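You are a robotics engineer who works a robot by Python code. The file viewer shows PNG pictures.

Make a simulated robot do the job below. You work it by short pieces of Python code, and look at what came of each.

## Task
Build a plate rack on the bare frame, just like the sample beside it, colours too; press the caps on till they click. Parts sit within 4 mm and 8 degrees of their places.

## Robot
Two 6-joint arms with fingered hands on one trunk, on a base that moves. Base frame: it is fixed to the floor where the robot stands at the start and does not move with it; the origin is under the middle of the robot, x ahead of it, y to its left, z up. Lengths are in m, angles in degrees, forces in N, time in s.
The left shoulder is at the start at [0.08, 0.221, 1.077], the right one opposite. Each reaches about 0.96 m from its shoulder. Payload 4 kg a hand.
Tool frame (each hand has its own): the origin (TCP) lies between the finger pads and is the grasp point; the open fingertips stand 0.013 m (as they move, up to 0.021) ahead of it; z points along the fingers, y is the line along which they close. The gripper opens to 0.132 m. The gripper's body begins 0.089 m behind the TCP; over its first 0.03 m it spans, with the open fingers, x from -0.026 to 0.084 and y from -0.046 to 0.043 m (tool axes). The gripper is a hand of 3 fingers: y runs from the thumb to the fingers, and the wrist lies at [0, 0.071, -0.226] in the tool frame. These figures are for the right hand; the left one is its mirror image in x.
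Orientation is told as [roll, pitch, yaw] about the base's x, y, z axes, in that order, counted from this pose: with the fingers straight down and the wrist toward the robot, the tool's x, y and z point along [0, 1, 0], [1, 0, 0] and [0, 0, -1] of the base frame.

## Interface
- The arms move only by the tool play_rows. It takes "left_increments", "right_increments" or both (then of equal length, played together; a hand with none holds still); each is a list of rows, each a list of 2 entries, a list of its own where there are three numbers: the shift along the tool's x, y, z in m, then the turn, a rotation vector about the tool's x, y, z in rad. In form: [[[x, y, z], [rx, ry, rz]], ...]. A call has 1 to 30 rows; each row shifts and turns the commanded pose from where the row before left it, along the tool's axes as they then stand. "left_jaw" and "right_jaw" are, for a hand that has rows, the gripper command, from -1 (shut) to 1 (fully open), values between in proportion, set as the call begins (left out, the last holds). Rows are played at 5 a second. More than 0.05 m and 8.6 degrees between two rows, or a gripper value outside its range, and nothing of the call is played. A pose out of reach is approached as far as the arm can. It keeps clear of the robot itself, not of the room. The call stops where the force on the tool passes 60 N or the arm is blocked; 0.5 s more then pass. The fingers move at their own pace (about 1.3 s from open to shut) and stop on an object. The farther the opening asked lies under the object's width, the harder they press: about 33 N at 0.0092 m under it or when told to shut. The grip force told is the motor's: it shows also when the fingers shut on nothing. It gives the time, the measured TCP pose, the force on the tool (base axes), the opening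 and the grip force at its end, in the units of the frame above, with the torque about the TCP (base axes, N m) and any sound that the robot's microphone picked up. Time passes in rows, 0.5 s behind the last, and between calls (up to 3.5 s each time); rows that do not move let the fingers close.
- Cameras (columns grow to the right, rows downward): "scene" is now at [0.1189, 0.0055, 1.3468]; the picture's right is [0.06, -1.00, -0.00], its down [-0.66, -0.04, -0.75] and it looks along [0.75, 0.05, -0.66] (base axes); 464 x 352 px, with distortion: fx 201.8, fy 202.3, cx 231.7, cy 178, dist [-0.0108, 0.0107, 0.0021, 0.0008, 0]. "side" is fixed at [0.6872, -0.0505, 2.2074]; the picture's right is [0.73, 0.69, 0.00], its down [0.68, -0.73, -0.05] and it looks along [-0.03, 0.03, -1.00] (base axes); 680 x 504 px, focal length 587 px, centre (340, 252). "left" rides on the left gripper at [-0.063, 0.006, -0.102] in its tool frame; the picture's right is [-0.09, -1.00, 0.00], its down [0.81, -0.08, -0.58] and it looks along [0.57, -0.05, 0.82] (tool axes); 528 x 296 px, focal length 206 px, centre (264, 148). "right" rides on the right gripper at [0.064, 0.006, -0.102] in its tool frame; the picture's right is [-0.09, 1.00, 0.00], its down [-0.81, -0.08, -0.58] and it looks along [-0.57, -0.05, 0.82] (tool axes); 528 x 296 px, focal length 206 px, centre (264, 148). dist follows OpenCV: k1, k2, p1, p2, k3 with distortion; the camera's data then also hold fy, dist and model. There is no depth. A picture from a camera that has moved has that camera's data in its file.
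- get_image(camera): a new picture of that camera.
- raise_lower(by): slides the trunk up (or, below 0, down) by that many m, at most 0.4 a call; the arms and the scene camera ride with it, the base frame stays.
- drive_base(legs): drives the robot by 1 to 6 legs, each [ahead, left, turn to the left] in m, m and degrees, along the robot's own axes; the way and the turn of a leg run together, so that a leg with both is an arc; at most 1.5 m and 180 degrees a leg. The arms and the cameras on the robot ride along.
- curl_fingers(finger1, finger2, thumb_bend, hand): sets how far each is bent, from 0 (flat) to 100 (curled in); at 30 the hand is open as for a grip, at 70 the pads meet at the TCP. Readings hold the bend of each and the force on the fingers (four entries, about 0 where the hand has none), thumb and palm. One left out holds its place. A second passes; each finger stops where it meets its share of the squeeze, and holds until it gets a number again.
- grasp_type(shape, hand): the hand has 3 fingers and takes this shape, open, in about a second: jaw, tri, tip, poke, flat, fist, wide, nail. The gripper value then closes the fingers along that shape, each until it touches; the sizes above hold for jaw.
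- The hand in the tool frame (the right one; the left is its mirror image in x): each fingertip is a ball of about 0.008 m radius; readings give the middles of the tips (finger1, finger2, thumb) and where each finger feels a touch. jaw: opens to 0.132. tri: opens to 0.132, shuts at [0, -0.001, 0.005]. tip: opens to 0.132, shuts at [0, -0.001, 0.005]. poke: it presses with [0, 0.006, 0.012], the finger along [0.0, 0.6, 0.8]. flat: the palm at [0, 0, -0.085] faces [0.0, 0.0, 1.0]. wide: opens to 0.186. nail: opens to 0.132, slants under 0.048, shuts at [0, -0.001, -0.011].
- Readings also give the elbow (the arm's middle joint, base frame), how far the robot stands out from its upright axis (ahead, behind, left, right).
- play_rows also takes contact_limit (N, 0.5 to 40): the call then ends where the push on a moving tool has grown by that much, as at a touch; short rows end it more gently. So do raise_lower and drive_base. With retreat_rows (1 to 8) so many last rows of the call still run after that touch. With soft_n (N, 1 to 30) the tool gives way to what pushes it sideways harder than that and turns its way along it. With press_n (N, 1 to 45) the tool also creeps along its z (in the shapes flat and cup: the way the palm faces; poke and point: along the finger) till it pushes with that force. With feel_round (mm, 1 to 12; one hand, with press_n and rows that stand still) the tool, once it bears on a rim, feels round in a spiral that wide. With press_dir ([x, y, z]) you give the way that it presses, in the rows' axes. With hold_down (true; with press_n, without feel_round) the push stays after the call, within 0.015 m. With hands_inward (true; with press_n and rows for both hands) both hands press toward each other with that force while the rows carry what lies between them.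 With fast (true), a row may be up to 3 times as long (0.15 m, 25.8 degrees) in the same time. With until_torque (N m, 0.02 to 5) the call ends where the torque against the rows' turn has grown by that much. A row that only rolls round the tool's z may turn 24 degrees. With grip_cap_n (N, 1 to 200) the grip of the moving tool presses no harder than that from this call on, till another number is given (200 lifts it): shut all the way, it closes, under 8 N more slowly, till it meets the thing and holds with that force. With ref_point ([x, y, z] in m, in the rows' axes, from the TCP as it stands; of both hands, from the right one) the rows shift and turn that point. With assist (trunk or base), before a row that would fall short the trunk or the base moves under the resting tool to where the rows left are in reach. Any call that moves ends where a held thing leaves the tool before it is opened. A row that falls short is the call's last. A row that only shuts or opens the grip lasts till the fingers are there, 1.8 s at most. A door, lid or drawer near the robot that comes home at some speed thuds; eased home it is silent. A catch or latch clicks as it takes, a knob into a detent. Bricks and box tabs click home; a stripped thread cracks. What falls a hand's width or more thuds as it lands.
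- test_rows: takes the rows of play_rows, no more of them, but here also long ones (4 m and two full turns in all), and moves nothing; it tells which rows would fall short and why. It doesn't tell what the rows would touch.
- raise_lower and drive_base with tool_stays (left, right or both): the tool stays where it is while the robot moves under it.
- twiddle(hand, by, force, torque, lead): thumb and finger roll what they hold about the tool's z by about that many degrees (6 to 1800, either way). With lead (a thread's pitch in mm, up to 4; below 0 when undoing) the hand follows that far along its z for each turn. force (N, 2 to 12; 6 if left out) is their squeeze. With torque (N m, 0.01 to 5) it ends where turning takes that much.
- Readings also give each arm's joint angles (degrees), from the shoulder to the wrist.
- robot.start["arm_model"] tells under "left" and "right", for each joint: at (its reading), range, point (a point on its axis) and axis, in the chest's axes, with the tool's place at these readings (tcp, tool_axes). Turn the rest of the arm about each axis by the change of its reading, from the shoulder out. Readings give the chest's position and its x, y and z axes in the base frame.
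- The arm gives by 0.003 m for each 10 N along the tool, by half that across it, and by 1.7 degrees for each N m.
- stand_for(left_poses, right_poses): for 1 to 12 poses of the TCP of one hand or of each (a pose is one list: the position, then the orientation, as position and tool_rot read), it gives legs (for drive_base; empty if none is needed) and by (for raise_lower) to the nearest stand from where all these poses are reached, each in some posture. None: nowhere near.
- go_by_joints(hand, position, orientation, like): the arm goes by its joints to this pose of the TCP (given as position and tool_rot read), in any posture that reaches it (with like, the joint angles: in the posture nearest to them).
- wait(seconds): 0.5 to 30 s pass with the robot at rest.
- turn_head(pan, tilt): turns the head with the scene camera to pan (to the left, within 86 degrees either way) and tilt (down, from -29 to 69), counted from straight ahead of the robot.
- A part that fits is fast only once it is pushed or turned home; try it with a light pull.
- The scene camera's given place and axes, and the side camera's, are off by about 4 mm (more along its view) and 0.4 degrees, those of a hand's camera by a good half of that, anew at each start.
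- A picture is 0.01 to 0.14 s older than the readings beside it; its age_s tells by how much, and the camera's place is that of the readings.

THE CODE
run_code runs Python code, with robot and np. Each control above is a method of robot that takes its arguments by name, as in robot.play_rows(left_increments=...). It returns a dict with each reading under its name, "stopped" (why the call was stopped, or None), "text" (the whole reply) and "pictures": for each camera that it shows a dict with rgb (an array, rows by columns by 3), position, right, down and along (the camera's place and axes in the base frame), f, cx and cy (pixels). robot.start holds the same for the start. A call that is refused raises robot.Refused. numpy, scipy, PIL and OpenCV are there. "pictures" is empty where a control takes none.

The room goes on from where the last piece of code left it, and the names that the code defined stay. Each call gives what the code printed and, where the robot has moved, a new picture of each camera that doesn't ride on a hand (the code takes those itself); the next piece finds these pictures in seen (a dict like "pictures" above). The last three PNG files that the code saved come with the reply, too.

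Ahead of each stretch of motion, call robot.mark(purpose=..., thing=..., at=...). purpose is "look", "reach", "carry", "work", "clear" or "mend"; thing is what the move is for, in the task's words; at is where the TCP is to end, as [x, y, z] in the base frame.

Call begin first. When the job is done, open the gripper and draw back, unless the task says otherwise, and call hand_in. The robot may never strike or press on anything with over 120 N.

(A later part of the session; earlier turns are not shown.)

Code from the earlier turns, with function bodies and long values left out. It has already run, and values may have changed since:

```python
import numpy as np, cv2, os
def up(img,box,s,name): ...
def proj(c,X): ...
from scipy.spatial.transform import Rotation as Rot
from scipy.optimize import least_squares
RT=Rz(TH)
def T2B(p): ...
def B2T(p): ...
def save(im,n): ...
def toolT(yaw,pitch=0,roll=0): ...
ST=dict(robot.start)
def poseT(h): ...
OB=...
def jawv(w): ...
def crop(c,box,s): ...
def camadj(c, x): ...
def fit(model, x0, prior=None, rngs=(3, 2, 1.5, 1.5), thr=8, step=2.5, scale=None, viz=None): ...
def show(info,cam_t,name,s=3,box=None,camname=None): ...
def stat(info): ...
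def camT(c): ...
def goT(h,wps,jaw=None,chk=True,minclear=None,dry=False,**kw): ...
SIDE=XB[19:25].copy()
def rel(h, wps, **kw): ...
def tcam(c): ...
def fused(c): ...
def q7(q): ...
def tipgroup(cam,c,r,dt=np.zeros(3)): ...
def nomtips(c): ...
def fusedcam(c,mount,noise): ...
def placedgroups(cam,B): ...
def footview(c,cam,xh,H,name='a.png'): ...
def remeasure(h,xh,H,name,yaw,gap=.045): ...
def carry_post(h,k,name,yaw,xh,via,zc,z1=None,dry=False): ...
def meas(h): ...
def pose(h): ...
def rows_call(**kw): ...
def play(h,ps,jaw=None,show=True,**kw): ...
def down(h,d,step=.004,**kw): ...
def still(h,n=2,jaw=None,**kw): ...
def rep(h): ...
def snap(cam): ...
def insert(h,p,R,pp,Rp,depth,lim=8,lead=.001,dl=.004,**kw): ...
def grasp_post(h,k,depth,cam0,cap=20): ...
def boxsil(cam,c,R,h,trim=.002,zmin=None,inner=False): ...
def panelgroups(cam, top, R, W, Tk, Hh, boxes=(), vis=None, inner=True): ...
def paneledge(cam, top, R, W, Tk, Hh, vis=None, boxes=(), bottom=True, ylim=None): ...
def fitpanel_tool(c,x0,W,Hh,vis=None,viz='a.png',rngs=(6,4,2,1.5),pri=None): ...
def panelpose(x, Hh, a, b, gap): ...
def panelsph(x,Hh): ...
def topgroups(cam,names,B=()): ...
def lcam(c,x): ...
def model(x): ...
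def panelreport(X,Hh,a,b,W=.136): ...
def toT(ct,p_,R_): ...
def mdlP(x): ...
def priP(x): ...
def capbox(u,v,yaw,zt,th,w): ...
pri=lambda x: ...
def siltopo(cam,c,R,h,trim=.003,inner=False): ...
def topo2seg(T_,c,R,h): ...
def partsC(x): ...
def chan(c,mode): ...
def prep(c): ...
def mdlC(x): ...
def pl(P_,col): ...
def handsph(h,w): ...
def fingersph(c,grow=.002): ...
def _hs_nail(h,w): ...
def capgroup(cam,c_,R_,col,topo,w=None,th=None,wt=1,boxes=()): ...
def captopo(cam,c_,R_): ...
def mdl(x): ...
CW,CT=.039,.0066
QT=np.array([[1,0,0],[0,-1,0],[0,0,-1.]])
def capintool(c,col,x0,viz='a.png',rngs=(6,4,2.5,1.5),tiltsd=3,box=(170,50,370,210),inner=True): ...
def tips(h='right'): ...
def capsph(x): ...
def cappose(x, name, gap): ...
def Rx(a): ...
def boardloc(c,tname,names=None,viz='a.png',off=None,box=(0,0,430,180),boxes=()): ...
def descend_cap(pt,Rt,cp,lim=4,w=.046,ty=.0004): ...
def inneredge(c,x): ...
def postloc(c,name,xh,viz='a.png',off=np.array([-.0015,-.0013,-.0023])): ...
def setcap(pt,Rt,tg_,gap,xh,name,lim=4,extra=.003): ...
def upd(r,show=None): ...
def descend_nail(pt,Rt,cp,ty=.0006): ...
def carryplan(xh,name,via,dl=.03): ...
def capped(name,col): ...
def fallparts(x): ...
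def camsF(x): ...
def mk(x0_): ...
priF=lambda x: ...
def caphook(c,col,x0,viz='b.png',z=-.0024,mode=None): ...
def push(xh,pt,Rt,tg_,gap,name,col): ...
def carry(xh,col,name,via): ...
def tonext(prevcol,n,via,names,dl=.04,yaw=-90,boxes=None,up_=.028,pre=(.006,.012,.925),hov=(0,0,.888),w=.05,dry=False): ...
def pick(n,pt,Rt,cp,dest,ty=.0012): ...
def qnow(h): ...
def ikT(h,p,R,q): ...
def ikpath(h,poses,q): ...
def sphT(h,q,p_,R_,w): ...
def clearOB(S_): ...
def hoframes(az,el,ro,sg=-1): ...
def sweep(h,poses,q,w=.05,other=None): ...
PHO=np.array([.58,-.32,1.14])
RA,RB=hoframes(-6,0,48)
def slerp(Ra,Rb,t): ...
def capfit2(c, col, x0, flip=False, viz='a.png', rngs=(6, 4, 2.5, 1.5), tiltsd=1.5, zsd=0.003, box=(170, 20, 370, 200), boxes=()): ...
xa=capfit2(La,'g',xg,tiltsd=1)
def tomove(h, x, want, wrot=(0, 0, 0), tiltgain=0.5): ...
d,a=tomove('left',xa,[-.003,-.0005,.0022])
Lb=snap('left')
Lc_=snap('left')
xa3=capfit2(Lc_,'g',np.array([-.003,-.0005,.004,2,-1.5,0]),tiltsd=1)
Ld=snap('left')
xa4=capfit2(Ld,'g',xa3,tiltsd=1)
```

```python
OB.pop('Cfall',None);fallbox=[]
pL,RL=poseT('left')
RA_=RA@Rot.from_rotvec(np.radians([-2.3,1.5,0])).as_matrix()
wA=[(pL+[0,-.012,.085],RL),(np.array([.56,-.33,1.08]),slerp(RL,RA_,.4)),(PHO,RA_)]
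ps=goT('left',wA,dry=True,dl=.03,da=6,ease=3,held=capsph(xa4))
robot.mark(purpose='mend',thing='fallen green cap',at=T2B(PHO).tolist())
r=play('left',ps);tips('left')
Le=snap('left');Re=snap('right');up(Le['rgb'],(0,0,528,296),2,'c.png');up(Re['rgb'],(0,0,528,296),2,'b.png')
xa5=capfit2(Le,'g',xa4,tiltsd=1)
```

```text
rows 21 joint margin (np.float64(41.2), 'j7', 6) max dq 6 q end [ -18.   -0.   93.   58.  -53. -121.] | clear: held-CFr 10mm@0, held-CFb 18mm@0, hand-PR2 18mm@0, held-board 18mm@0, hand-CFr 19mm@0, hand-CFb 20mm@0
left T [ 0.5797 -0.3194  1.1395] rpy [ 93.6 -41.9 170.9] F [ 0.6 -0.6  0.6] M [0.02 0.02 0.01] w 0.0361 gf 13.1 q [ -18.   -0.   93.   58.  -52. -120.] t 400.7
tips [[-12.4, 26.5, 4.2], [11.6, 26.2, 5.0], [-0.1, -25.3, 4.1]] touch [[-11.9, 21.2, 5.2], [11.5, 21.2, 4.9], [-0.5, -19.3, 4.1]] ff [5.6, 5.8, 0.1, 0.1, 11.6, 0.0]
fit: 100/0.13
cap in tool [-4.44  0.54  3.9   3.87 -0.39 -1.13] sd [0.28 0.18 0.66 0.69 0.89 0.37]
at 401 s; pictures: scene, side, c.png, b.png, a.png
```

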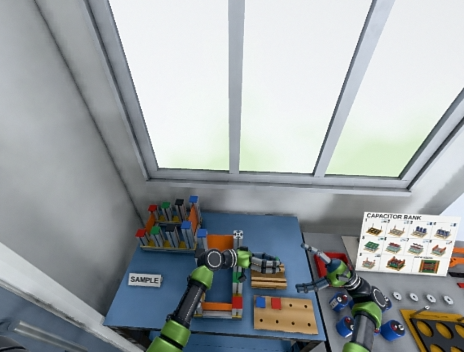

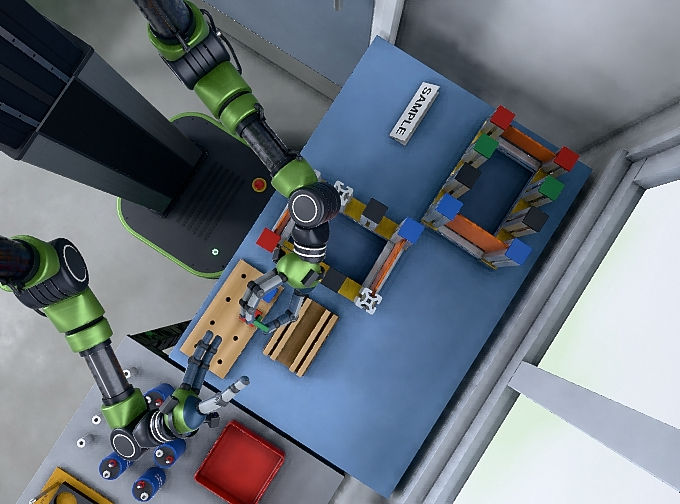

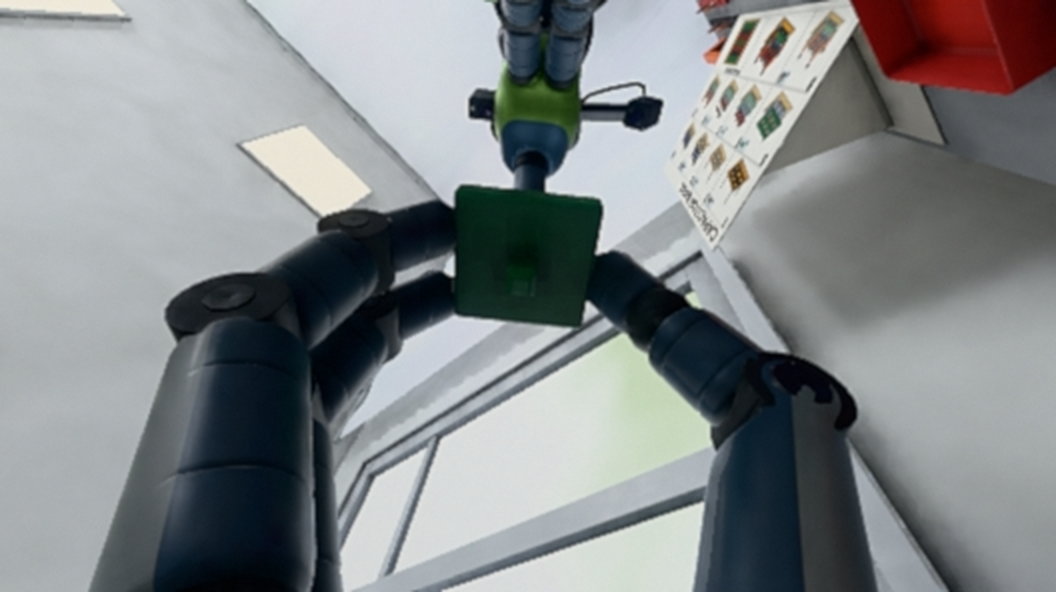

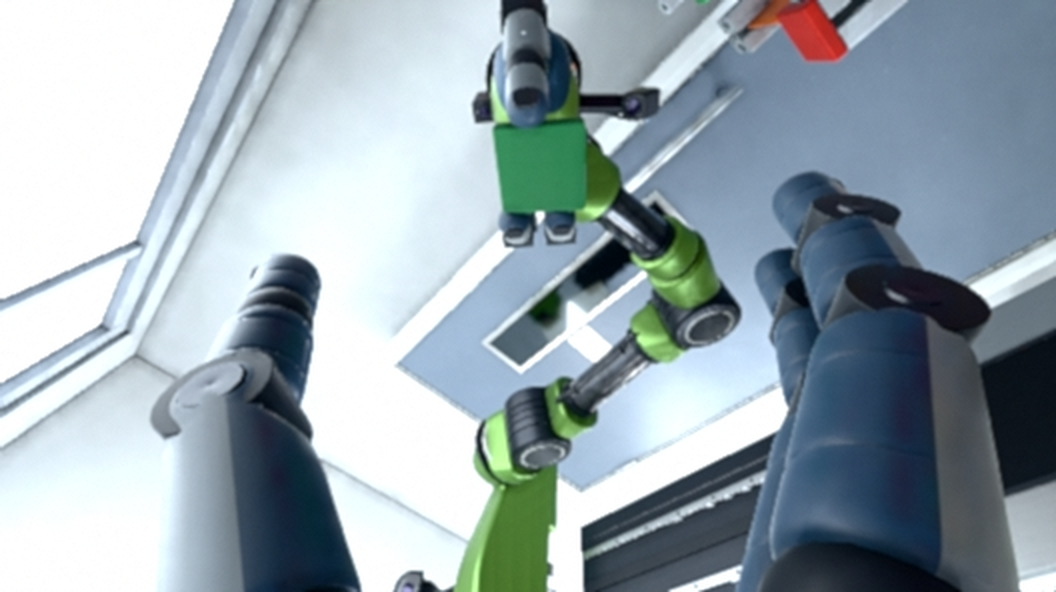

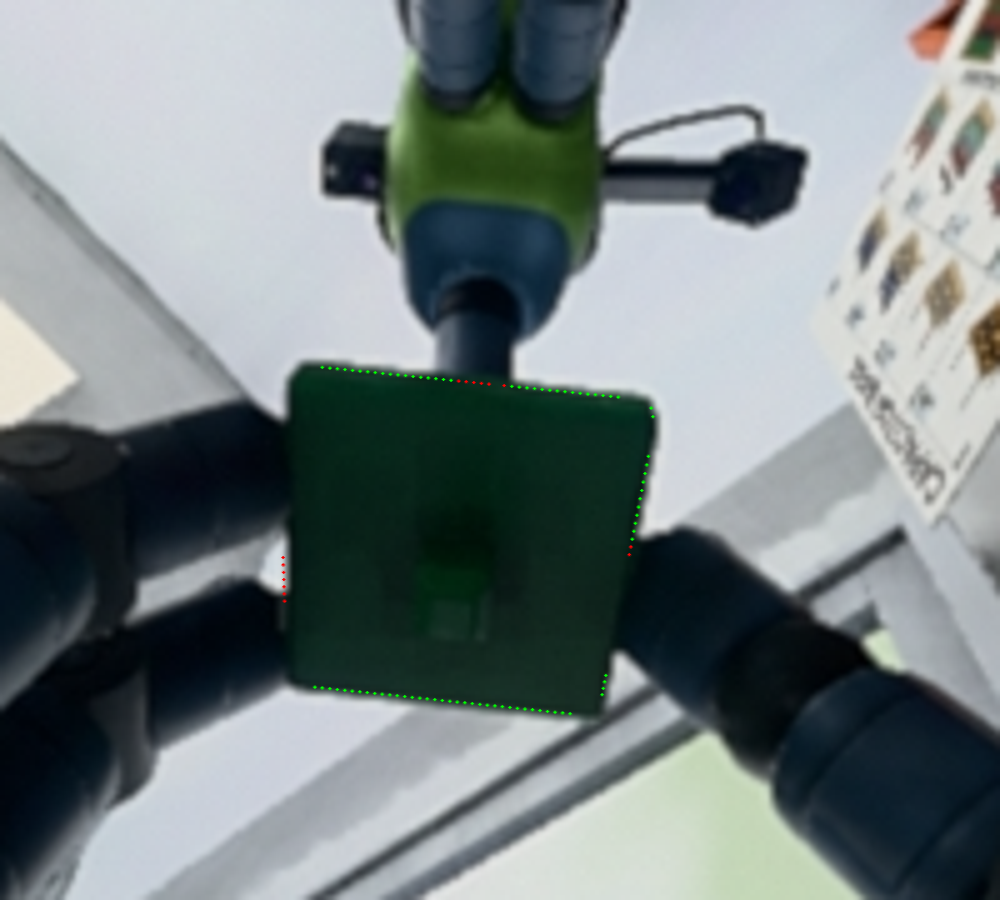

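```python
def measT(h):
    p_,R_=meas(h);return B2T(p_),RT.T@R_
def expectB(xa):
    pa,Ra=measT('left');pb,Rb=measT('right');Rw=Ra@Rot.from_rotvec(np.radians(xa[3:6])).as_matrix()
    top=pa+Ra@xa[:3]+Rw@[0,0,.0055];RBw=np.stack([-Rw[:,1],np.cross(-Rw[:,2],-Rw[:,1]),-Rw[:,2]],1)
    return np.r_[Rb.T@(top-pb),Rot.from_matrix(Rb.T@RBw).as_rotvec(degrees=True)]
xA=np.array([-.0042,.0002,.0035,2.6,-1.5,-.8])
xe=expectB(xA);print(xe)
xb=capfit2(Re,'g',xe,tiltsd=1,zsd=.002,box=(210,30,330,140))
WANT=np.array([-.001,-.0005,.002])
d,a=tomove('right',xb,WANT+[0,0,.022],tiltgain=1);print(d,a)
r=rel('right',[(d,a)],dl=.02,ease=2,jaw=jawv(.058));tips()
Re2=snap('right');xe=expectB(xA);print(xe);xb=capfit2(Re2,'g',np.r_[WANT+[0,0,.022],0,0,0],tiltsd=1,zsd=.002,viz='b.png');up(Re2['rgb'],(100,0,440,256),3,'c.png')
```

```text
[ 0.0013  0.0049  0.0795 -0.1423 -0.0302  0.9774]
fit: 90/0.20
cap in tool [ 1.04  4.06 82.32  0.07 -0.03  0.34] sd [0.2  0.09 0.67 0.95 0.93 0.4 ]
[ 0.0045  0.0582 -0.0047] [ 0.1065  0.33   -0.025 ]
right T [ 0.5742 -0.3454  1.1359] rpy [-90.4  48.2 173.8] F [-0.5 -0.6 -0.5] M [-0.01 -0.01 -0.03] w 0.058 gf 0.0 q [ 27.  -2.  79. 120. -89. 125.] t 402.9
tips [[12.3, 37.5, 4.6], [-12.1, 37.0, 5.0], [-0.2, -38.6, 3.7]] touch [] ff [0.0, 0.0, 0.1, 0.1, 0.0, 0.1]
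[-0.0005 -0.0005  0.0173 -0.1423 -0.0302  0.9774]
fit: 105/0.31
cap in tool [-2.37 -1.92 24.12 -0.44  0.12  0.72] sd [0.21 0.08 0.37 0.85 0.71 0.36]
at 403 s; pictures: scene, side, a.png, b.png, c.png
```

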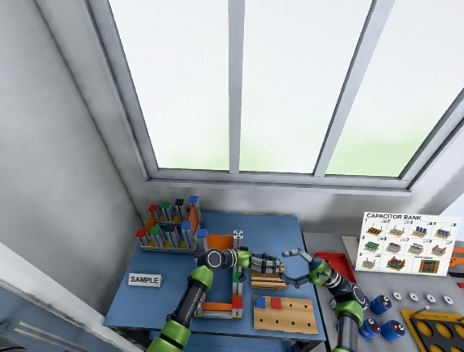

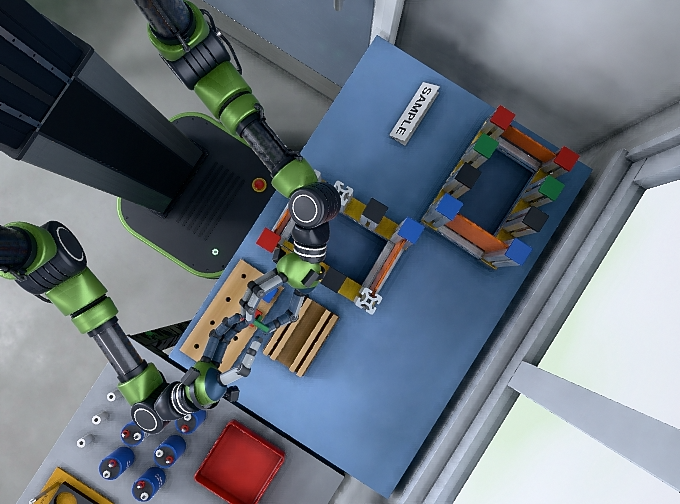

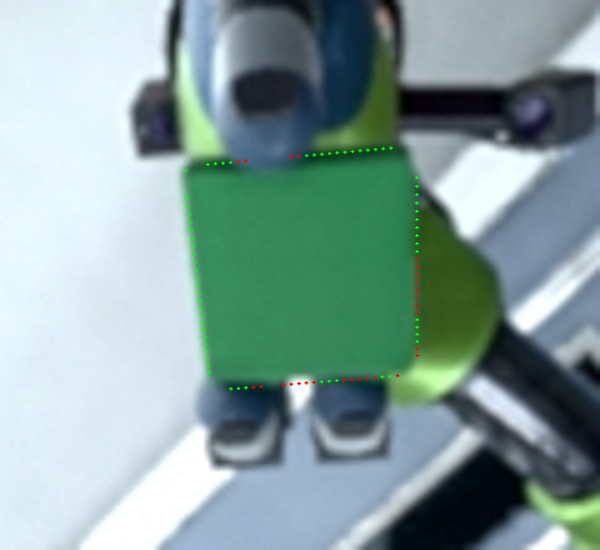

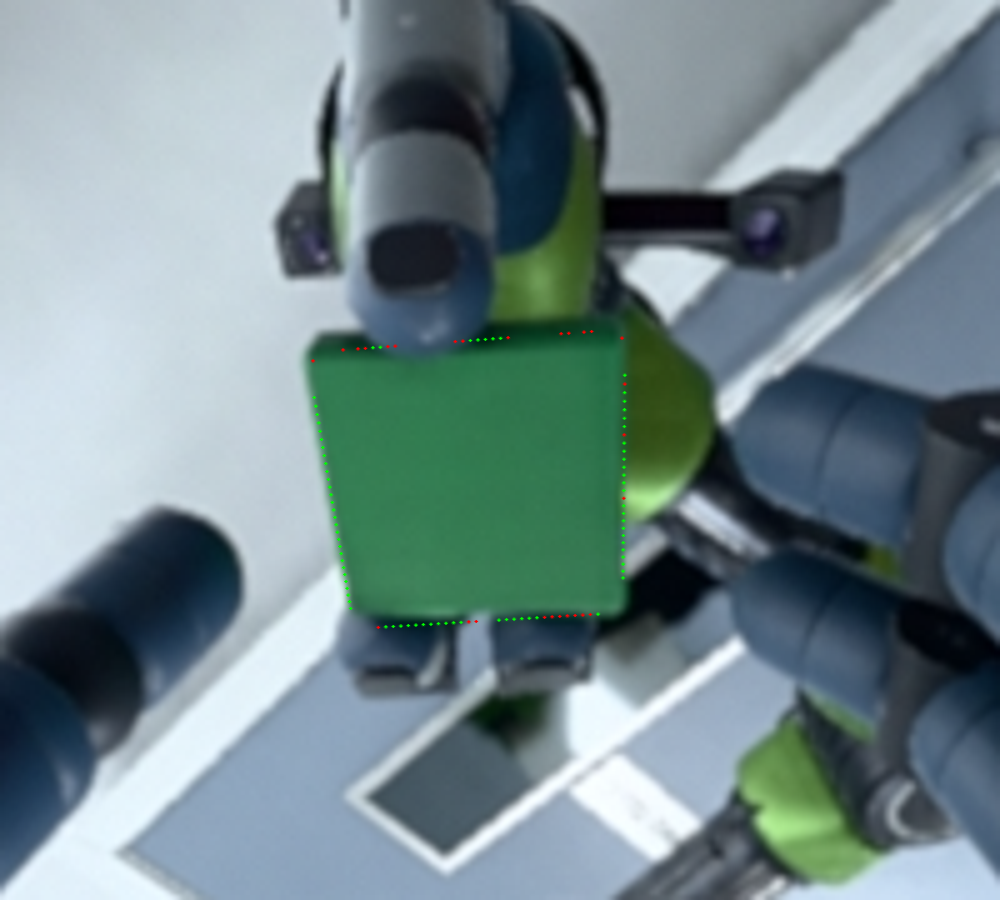

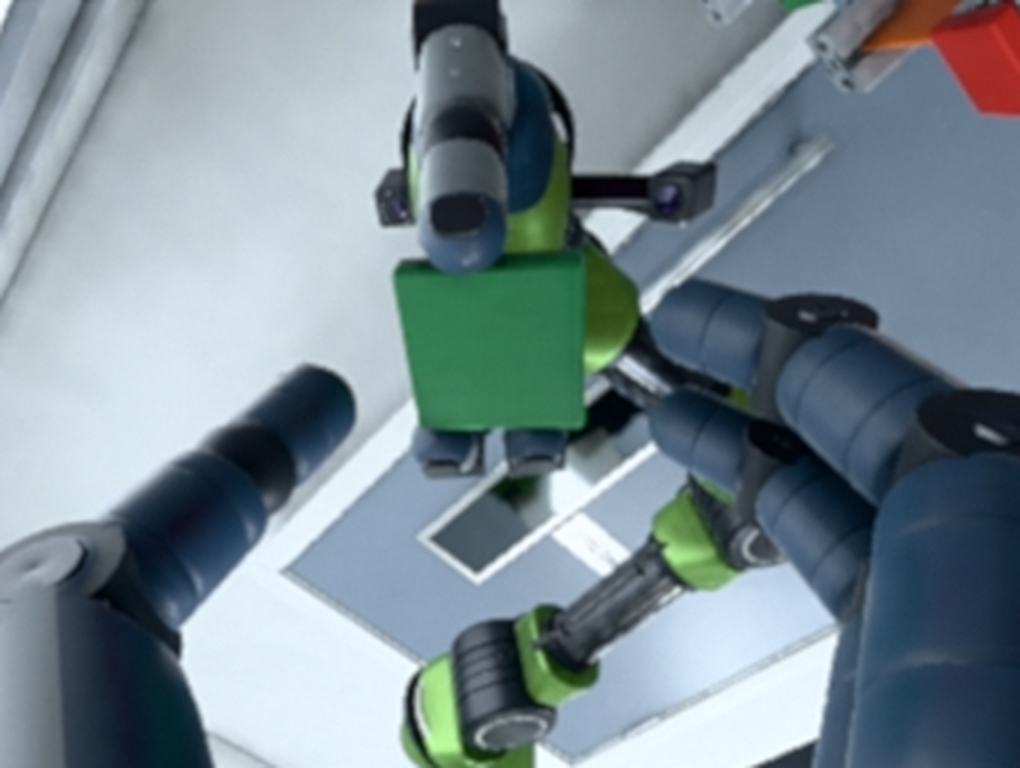

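```python
_chan_2=chan
def chan(c,mode):
    if mode=='E':
        if '_E' not in c:
            f=c['rgb'].astype(np.float32);r_,g_,b_=f[...,0],f[...,1],f[...,2];s_=r_+g_+b_+40
            c['_E']=np.minimum(np.minimum(g_-r_,(g_-b_)*1.8)/s_*400,65)[...,None]
        return c['_E']
    return _chan_2(c,mode)
def capfit3(c,x0,viz='a.png',box=(170,20,370,200),rngs=(5,3,2,1.5),zsd=.005,tiltsd=.7,boxes=(),w=CW):
    ct=tcam(c);chan(ct,'E')
    def PR(x): return x[:3],Rot.from_rotvec(np.radians(x[3:6])).as_matrix()@QT
    tp=captopo(ct,*PR(x0))
    def model(x):
        g_=capgroup(ct,*PR(x),'g',tp,boxes=boxes,w=w);g_['mode']='E';return [g_]
    xx,sd,info=fit(model,x0,lambda x:np.r_[(x[3:5]-x0[3:5])/tiltsd,(x[2]-x0[2])/zsd],rngs=rngs,step=1.5);stat(info)
    if viz:show(info,ct,viz,5,box)
    print('cap in tool',(xx*[1e3,1e3,1e3,1,1,1]).round(2),'sd',(sd*[1e3,1e3,1e3,1,1,1]).round(2));return xx
xb=capfit3(Re2,np.array([0,-.002,.022,0,0,.7]))
ct=tcam(Re2);uvs=np.array([(307,355),(622,338),(625,613),(350,622)])/5-.5+[170,20]
def resq(x):
    R_=Rot.from_rotvec(np.radians(x[3:6])).as_matrix()
    P_=np.array([x[:3]+R_@[a*.0193,b*.0193,0] for a,b in((1,-1),(1,1),(-1,1),(-1,-1))]);return np.r_[(proj(ct,P_)-uvs).ravel()/.4,x[3:5]/1.]
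s_=least_squares(resq,np.array([0,0,.02,0,0,0.]));print(s_.x*[1e3,1e3,1e3,1,1,1],s_.fun.round(1))
S=snap('side');cSd=camadj(camT(S),SIDE);im=crop(cSd,(215,275,305,365),10).copy()
for h_,col in(('left',(255,255,0)),('right',(255,0,255))):
    p_,R_=measT(h_)
    for t_ in ST[h_+'_fingertips']:
        uv=(proj(cSd,(p_+R_@np.array(t_))[None])[0]+.5-[215,275])*10;cv2.circle(im,tuple(np.int32(uv)),int(.008*587/1.07*10),col,1,cv2.LINE_AA)
save(im,'b.png');Lf=snap('left');ctl=tcam(Lf);im=crop(ctl,(170,0,370,190),5).copy()
pa,Ra=measT('left');pb,Rb=measT('right')
for t_ in ST['right_fingertips']:
    q_=Ra.T@(pb+Rb@np.array(t_)-pa);uv=(proj(ctl,q_[None])[0]+.5-[170,0])*5;cv2.circle(im,tuple(np.int32(uv)),int(.008*206/np.linalg.norm(q_-ctl['position'])*5),(255,0,255),1,cv2.LINE_AA)
save(im,'c.png')
```

```text
fit: 86/0.29
cap in tool [-1.89 -1.95 23.42 -0.59  0.22  0.57] sd [0.27 0.09 0.45 0.64 0.63 0.42]
[-0.0808 -2.0519 21.8563 -1.6912 -1.1784  0.9949] [-0.4  1.   1.6 -0.4 -1.4 -1.2 -0.1  0.4 -1.7 -1.2]
at 403 s; pictures: a.png, b.png, c.png
```

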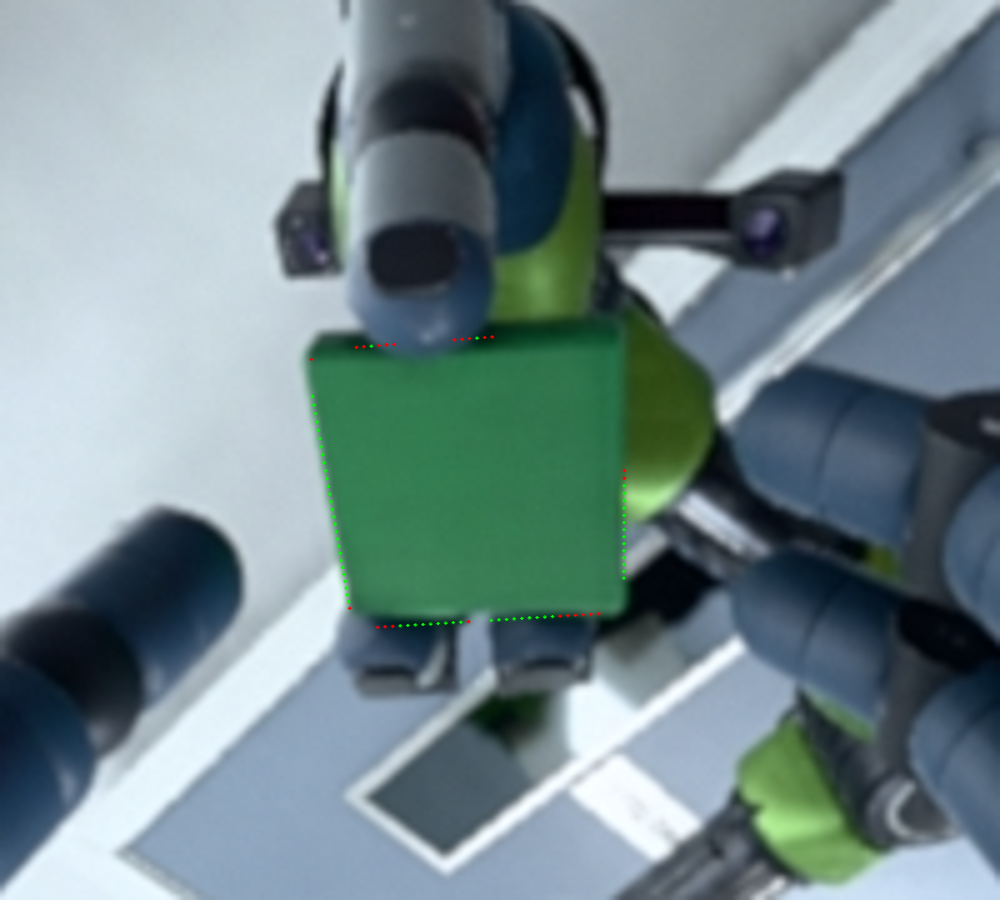

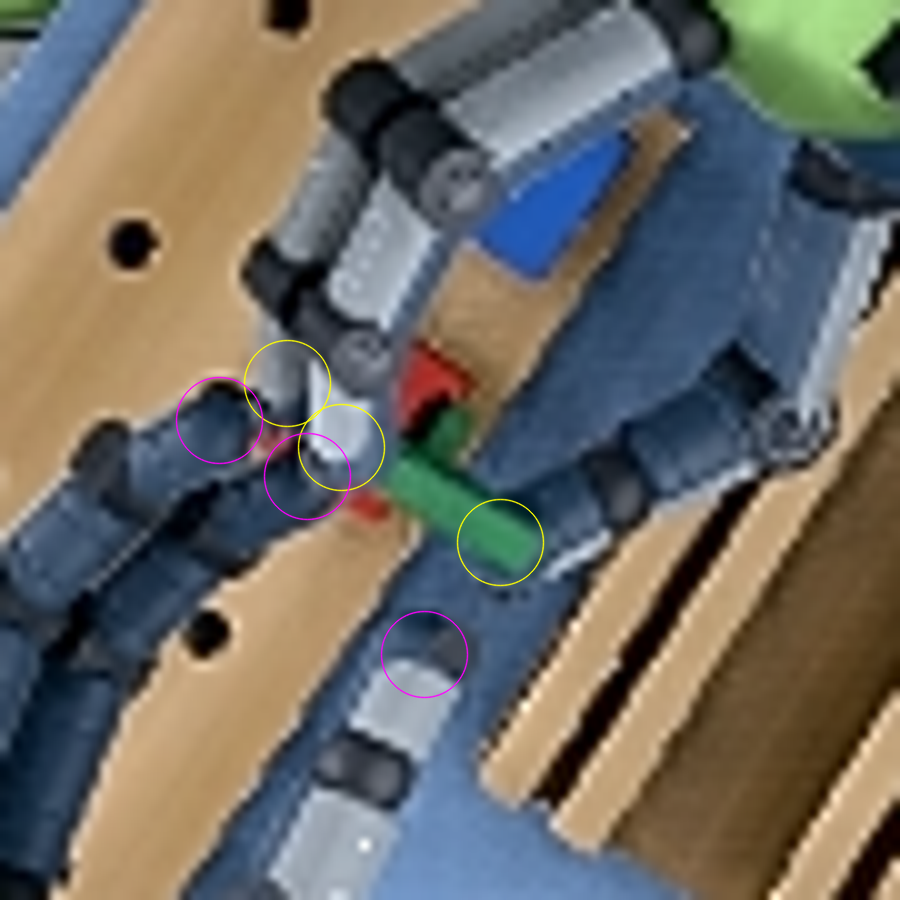

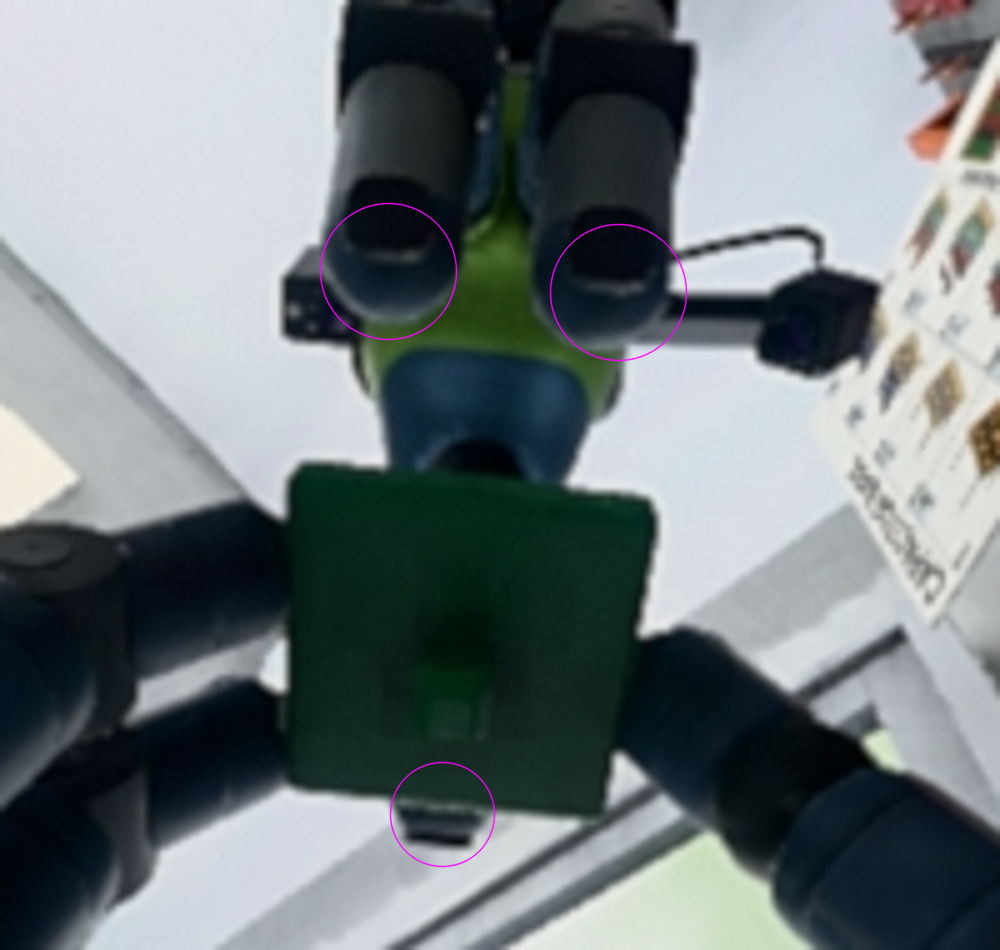

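```python
xb=np.array([-.0003,-.002,.022,-.5,0,.8])
d,a=tomove('right',xb,[0,-.0006,.002],tiltgain=.5);print(d,a)
r=rel('right',[(d,a)],dl=.005,ease=1,contact_limit=2.5);tips();tips('left')
Re3=snap('right');Lf=snap('left');up(Re3['rgb'],(170,20,370,200),5,'b.png');up(Lf['rgb'],(170,20,370,200),5,'c.png');print(expectB(xA))
S=snap('side');up(S['rgb'],(225,285,295,355),12,'a.png')
```

```text
[0.0028 0.0198 0.0013] [-0.101   0.8145  0.17  ]
right T [ 0.5773 -0.3292  1.1386] rpy [-90.2  47.  174. ] F [-0.1 -0.2 -0.7] M [-0.01 -0.02 -0.01] w 0.058 gf 0.0 q [ 24.  -3.  81. 120. -86. 125.] t 404.4
tips [[12.3, 37.5, 4.6], [-12.1, 37.0, 5.0], [-0.2, -38.6, 3.7]] touch [] ff [0.0, 0.0, 0.0, 0.0, 0.0, 0.0]
tips [[-12.4, 26.5, 4.2], [11.6, 26.2, 5.0], [-0.1, -25.3, 4.1]] touch [[-12.4, 21.2, 4.4], [11.1, 21.0, 5.4], [-0.3, -18.3, 3.7]] ff [5.6, 5.8, 0.0, 0.0, 11.6, 0.1]
[ 0.0002  0.0025  0.0011 -0.0145 -0.0821 -0.2233]
at 404 s; pictures: scene, side, b.png, c.png, a.png
```

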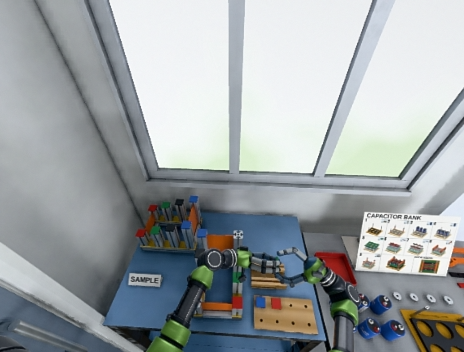

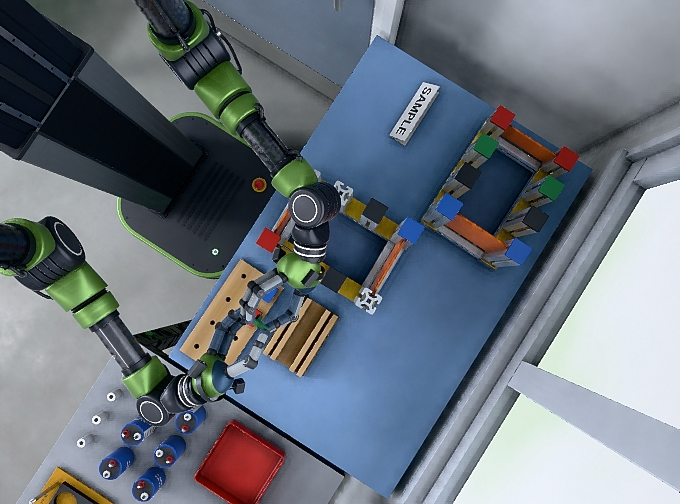

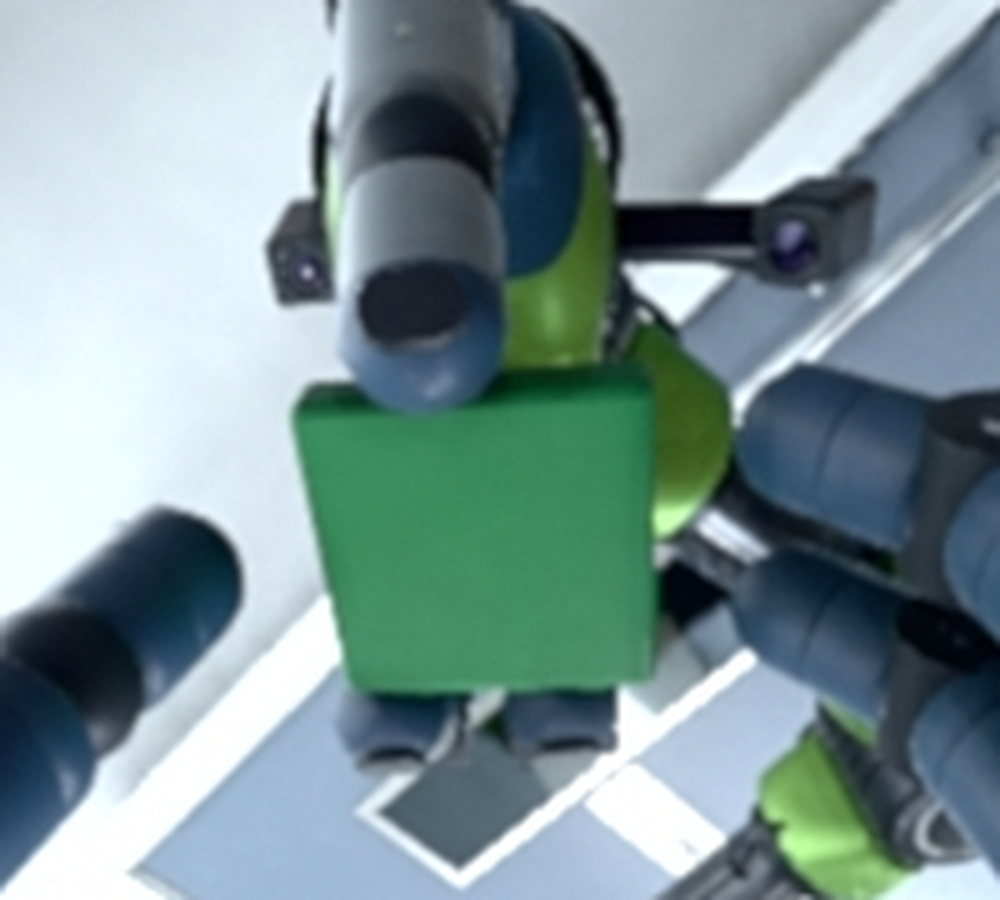

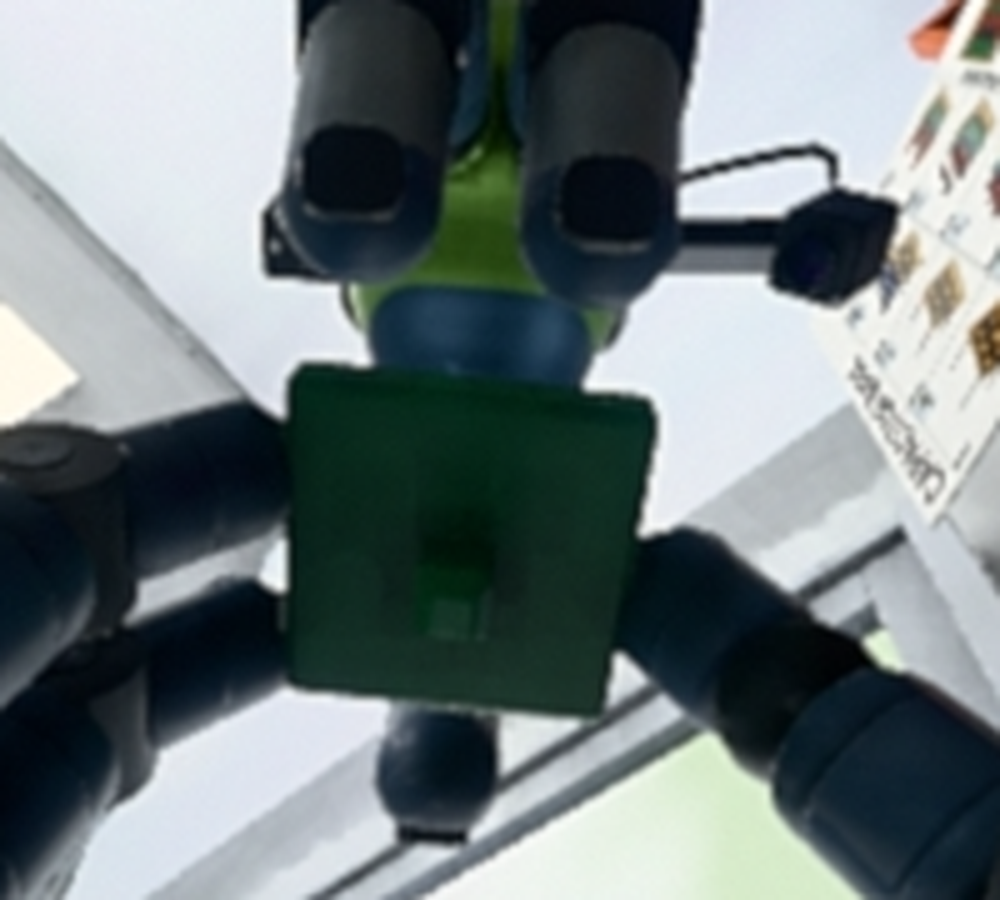

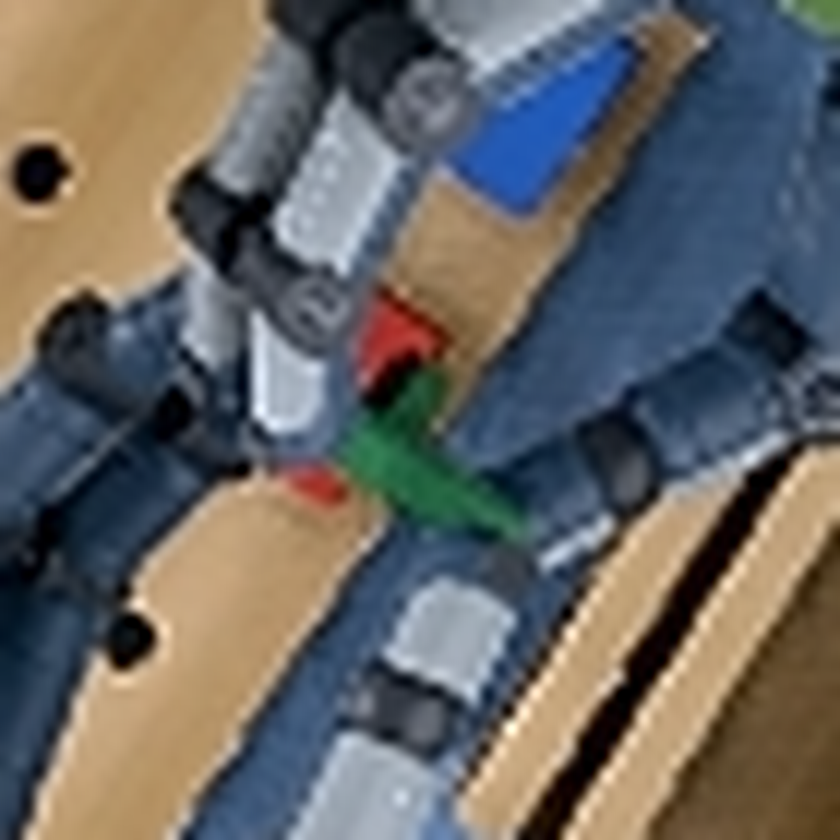

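```python
r=rows_call(right_increments=[[[0,0,.0025],[0,0,0]]]);rep('right')
r=still('right',1,jaw=-1,grip_cap_n=20);tips();rep('left');tips('left')
Re4=snap('right');up(Re4['rgb'],(170,20,370,200),5,'b.png');print(expectB(xA))
```

```text
right T [ 0.5777 -0.3244  1.1393] rpy [-90.2  47.  173.9] F [-0.3 -0.   0.1] M [-0.01  0.01 -0.01] w 0.058 gf 0.0 q [ 24.  -3.  81. 120. -86. 124.] t 405.0
right T [ 0.5779 -0.324   1.1394] rpy [-90.1  47.  174. ] F [0.4 1.2 0.3] M [-0.01 -0.02  0.02] w 0.0366 gf 19.5 q [ 24.  -3.  81. 120. -86. 124.] t 406.6
tips [[11.9, 27.0, 4.3], [-11.9, 27.0, 5.3], [0.1, -25.0, 3.0]] touch [[11.6, 21.3, 5.4], [-11.9, 22.3, 3.9], [0.2, -18.7, 3.0]] ff [9.4, 9.4, 0.0, 0.0, 19.5, 0.0]
left T [ 0.5795 -0.3197  1.1393] rpy [ 93.5 -41.9 170.9] F [-0.7 -1.1 -0.9] M [ 0.05  0.   -0.04] w 0.0361 gf 12.5 q [ -18.   -0.   93.   58.  -52. -120.] t 406.6
tips [[-12.4, 26.5, 4.2], [11.6, 26.2, 5.0], [0.0, -25.8, 3.2]] touch [[-11.6, 21.6, 5.4], [11.1, 20.3, 5.8], [0.3, -19.1, 3.4]] ff [5.7, 5.7, 0.0, 0.1, 11.1, 0.0]
[ 0.0006  0.0034 -0.0046  0.0856 -0.1837 -0.2277]
at 407 s; pictures: scene, side, b.png
```

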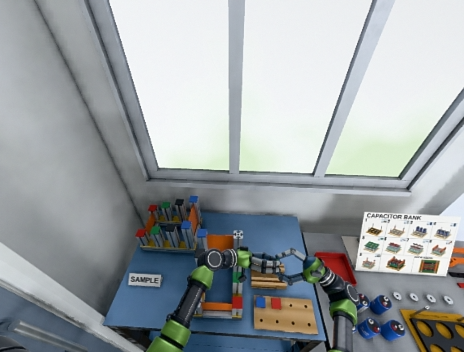

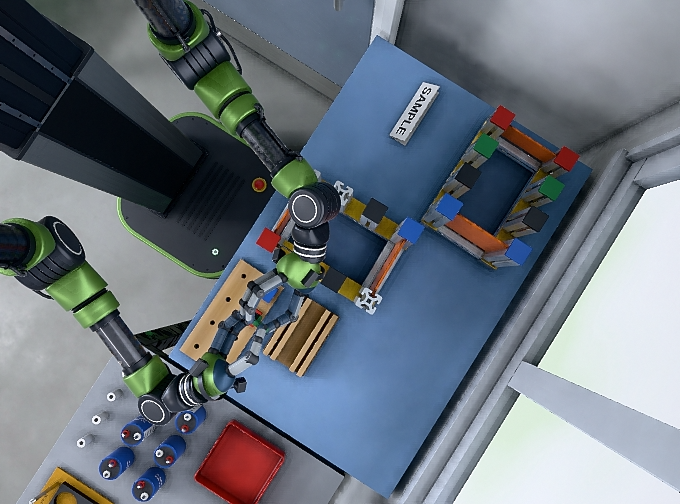

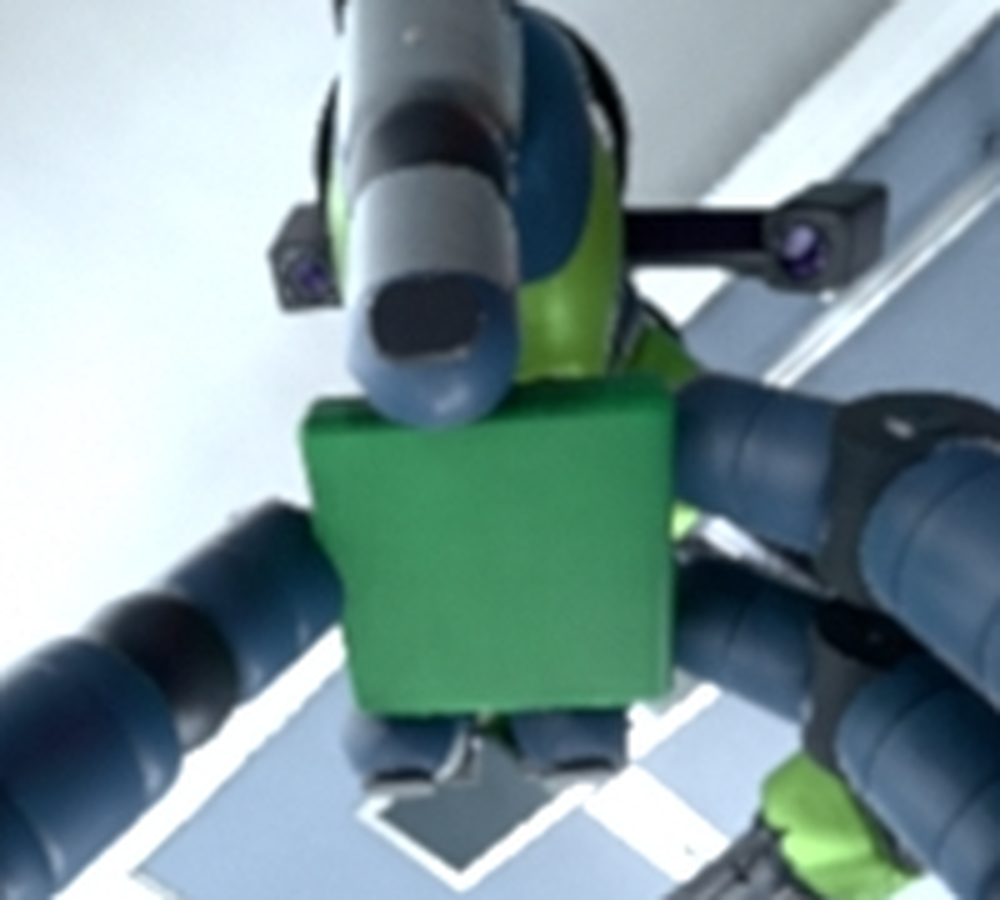

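```python
pL,RL=poseT('left');zL=RL[:,2];Rpk=toolT(-135);ppk=np.array([.50,.19,1.07])
wA=[(pL-zL*.06,RL),(np.array([.54,-.10,1.16]),slerp(RL,Rpk,.35)),(ppk,Rpk)]
ps=goT('left',wA,w=.06,dry=True)
robot.mark(purpose='clear',thing='fallen green cap',at=T2B(ppk).tolist())
r=still('left',1,jaw=jawv(.06));rep('right');tips();tips('left')
if not r['stopped']:
    r=goT('left',wA,w=.06);rep('right');tips()
Re5=snap('right');up(Re5['rgb'],(0,0,528,296),2,'c.png')
xh=capfit3(Re5,np.array([0,.0005,0,0,0,0]),tiltsd=1)
```

```text
rows 16 joint margin (np.float64(13.5), 'j7', 15) max dq 8 q end [  23.  -14.  126.  -15.  -75. -158.] | clear: hand-otherarm 13mm@0, hand-PR3 47mm@2, hand-PR2 52mm@1, hand-PL3 72mm@2, arm-PL3 77mm@1, hand-PR4 82mm@2
left T [ 0.5799 -0.3193  1.1396] rpy [ 93.6 -41.9 170.9] F [-0.4  0.2 -0.5] M [ 0.03 -0.02  0.01] w 0.0585 gf 0.1 q [ -18.   -0.   93.   58.  -52. -120.] t 407.8
right T [ 0.5777 -0.3244  1.1392] rpy [-90.2  47.1 173.8] F [0.2 0.3 0.3] M [-0.01  0.   -0.02] w 0.0366 gf 20.3 q [ 24.  -3.  81. 120. -86. 124.] t 407.8
tips [[11.9, 27.0, 4.3], [-11.9, 27.0, 5.3], [0.1, -25.0, 3.0]] touch [[11.0, 22.0, 4.8], [-12.4, 21.7, 5.1], [0.8, -19.0, 3.3]] ff [9.8, 9.7, 0.0, 0.0, 19.4, 0.0]
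tips [[-11.9, 37.1, 5.7], [12.0, 37.5, 4.6], [0.1, -37.9, 3.7]] touch [] ff [0.0, 0.0, 0.1, 0.0, 0.1, 0.0]
rows 16 joint margin (np.float64(13.5), 'j7', 15) max dq 8 q end [  23.  -14.  126.  -15.  -75. -158.] | clear: hand-otherarm 13mm@0, hand-PR3 47mm@2, hand-PR2 52mm@1, hand-PL3 73mm@2, arm-PL3 77mm@1, hand-PR4 82mm@2
left T [0.4989 0.1918 1.0702] rpy [   0.    -0.3 -135. ] F [ 0.1 -0.4  0.4] M [-0.01 -0.05  0.  ] w 0.0591 gf 0.0 q [  23.  -14.  126.  -14.  -75. -159.] t 411.6
right T [ 0.5778 -0.3239  1.1393] rpy [-90.1  47.  174. ] F [ 0.1 -0.7 -0.4] M [0.02 0.02 0.01] w 0.0362 gf 19.8 q [ 24.  -3.  81. 120. -86. 124.] t 411.6
tips [[12.0, 25.8, 5.0], [-11.9, 27.0, 5.3], [0.1, -25.0, 3.0]] touch [[11.2, 20.9, 5.1], [-12.3, 21.2, 5.4], [-0.1, -19.6, 2.5]] ff [9.6, 9.3, 0.0, 0.0, 18.8, 0.0]
fit: 89/0.16
cap in tool [-0.21  0.5   1.32 -1.38  1.12 -0.41] sd [0.16 0.09 0.37 0.63 0.54 0.3 ]
at 412 s; pictures: scene, side, c.png, a.png
```

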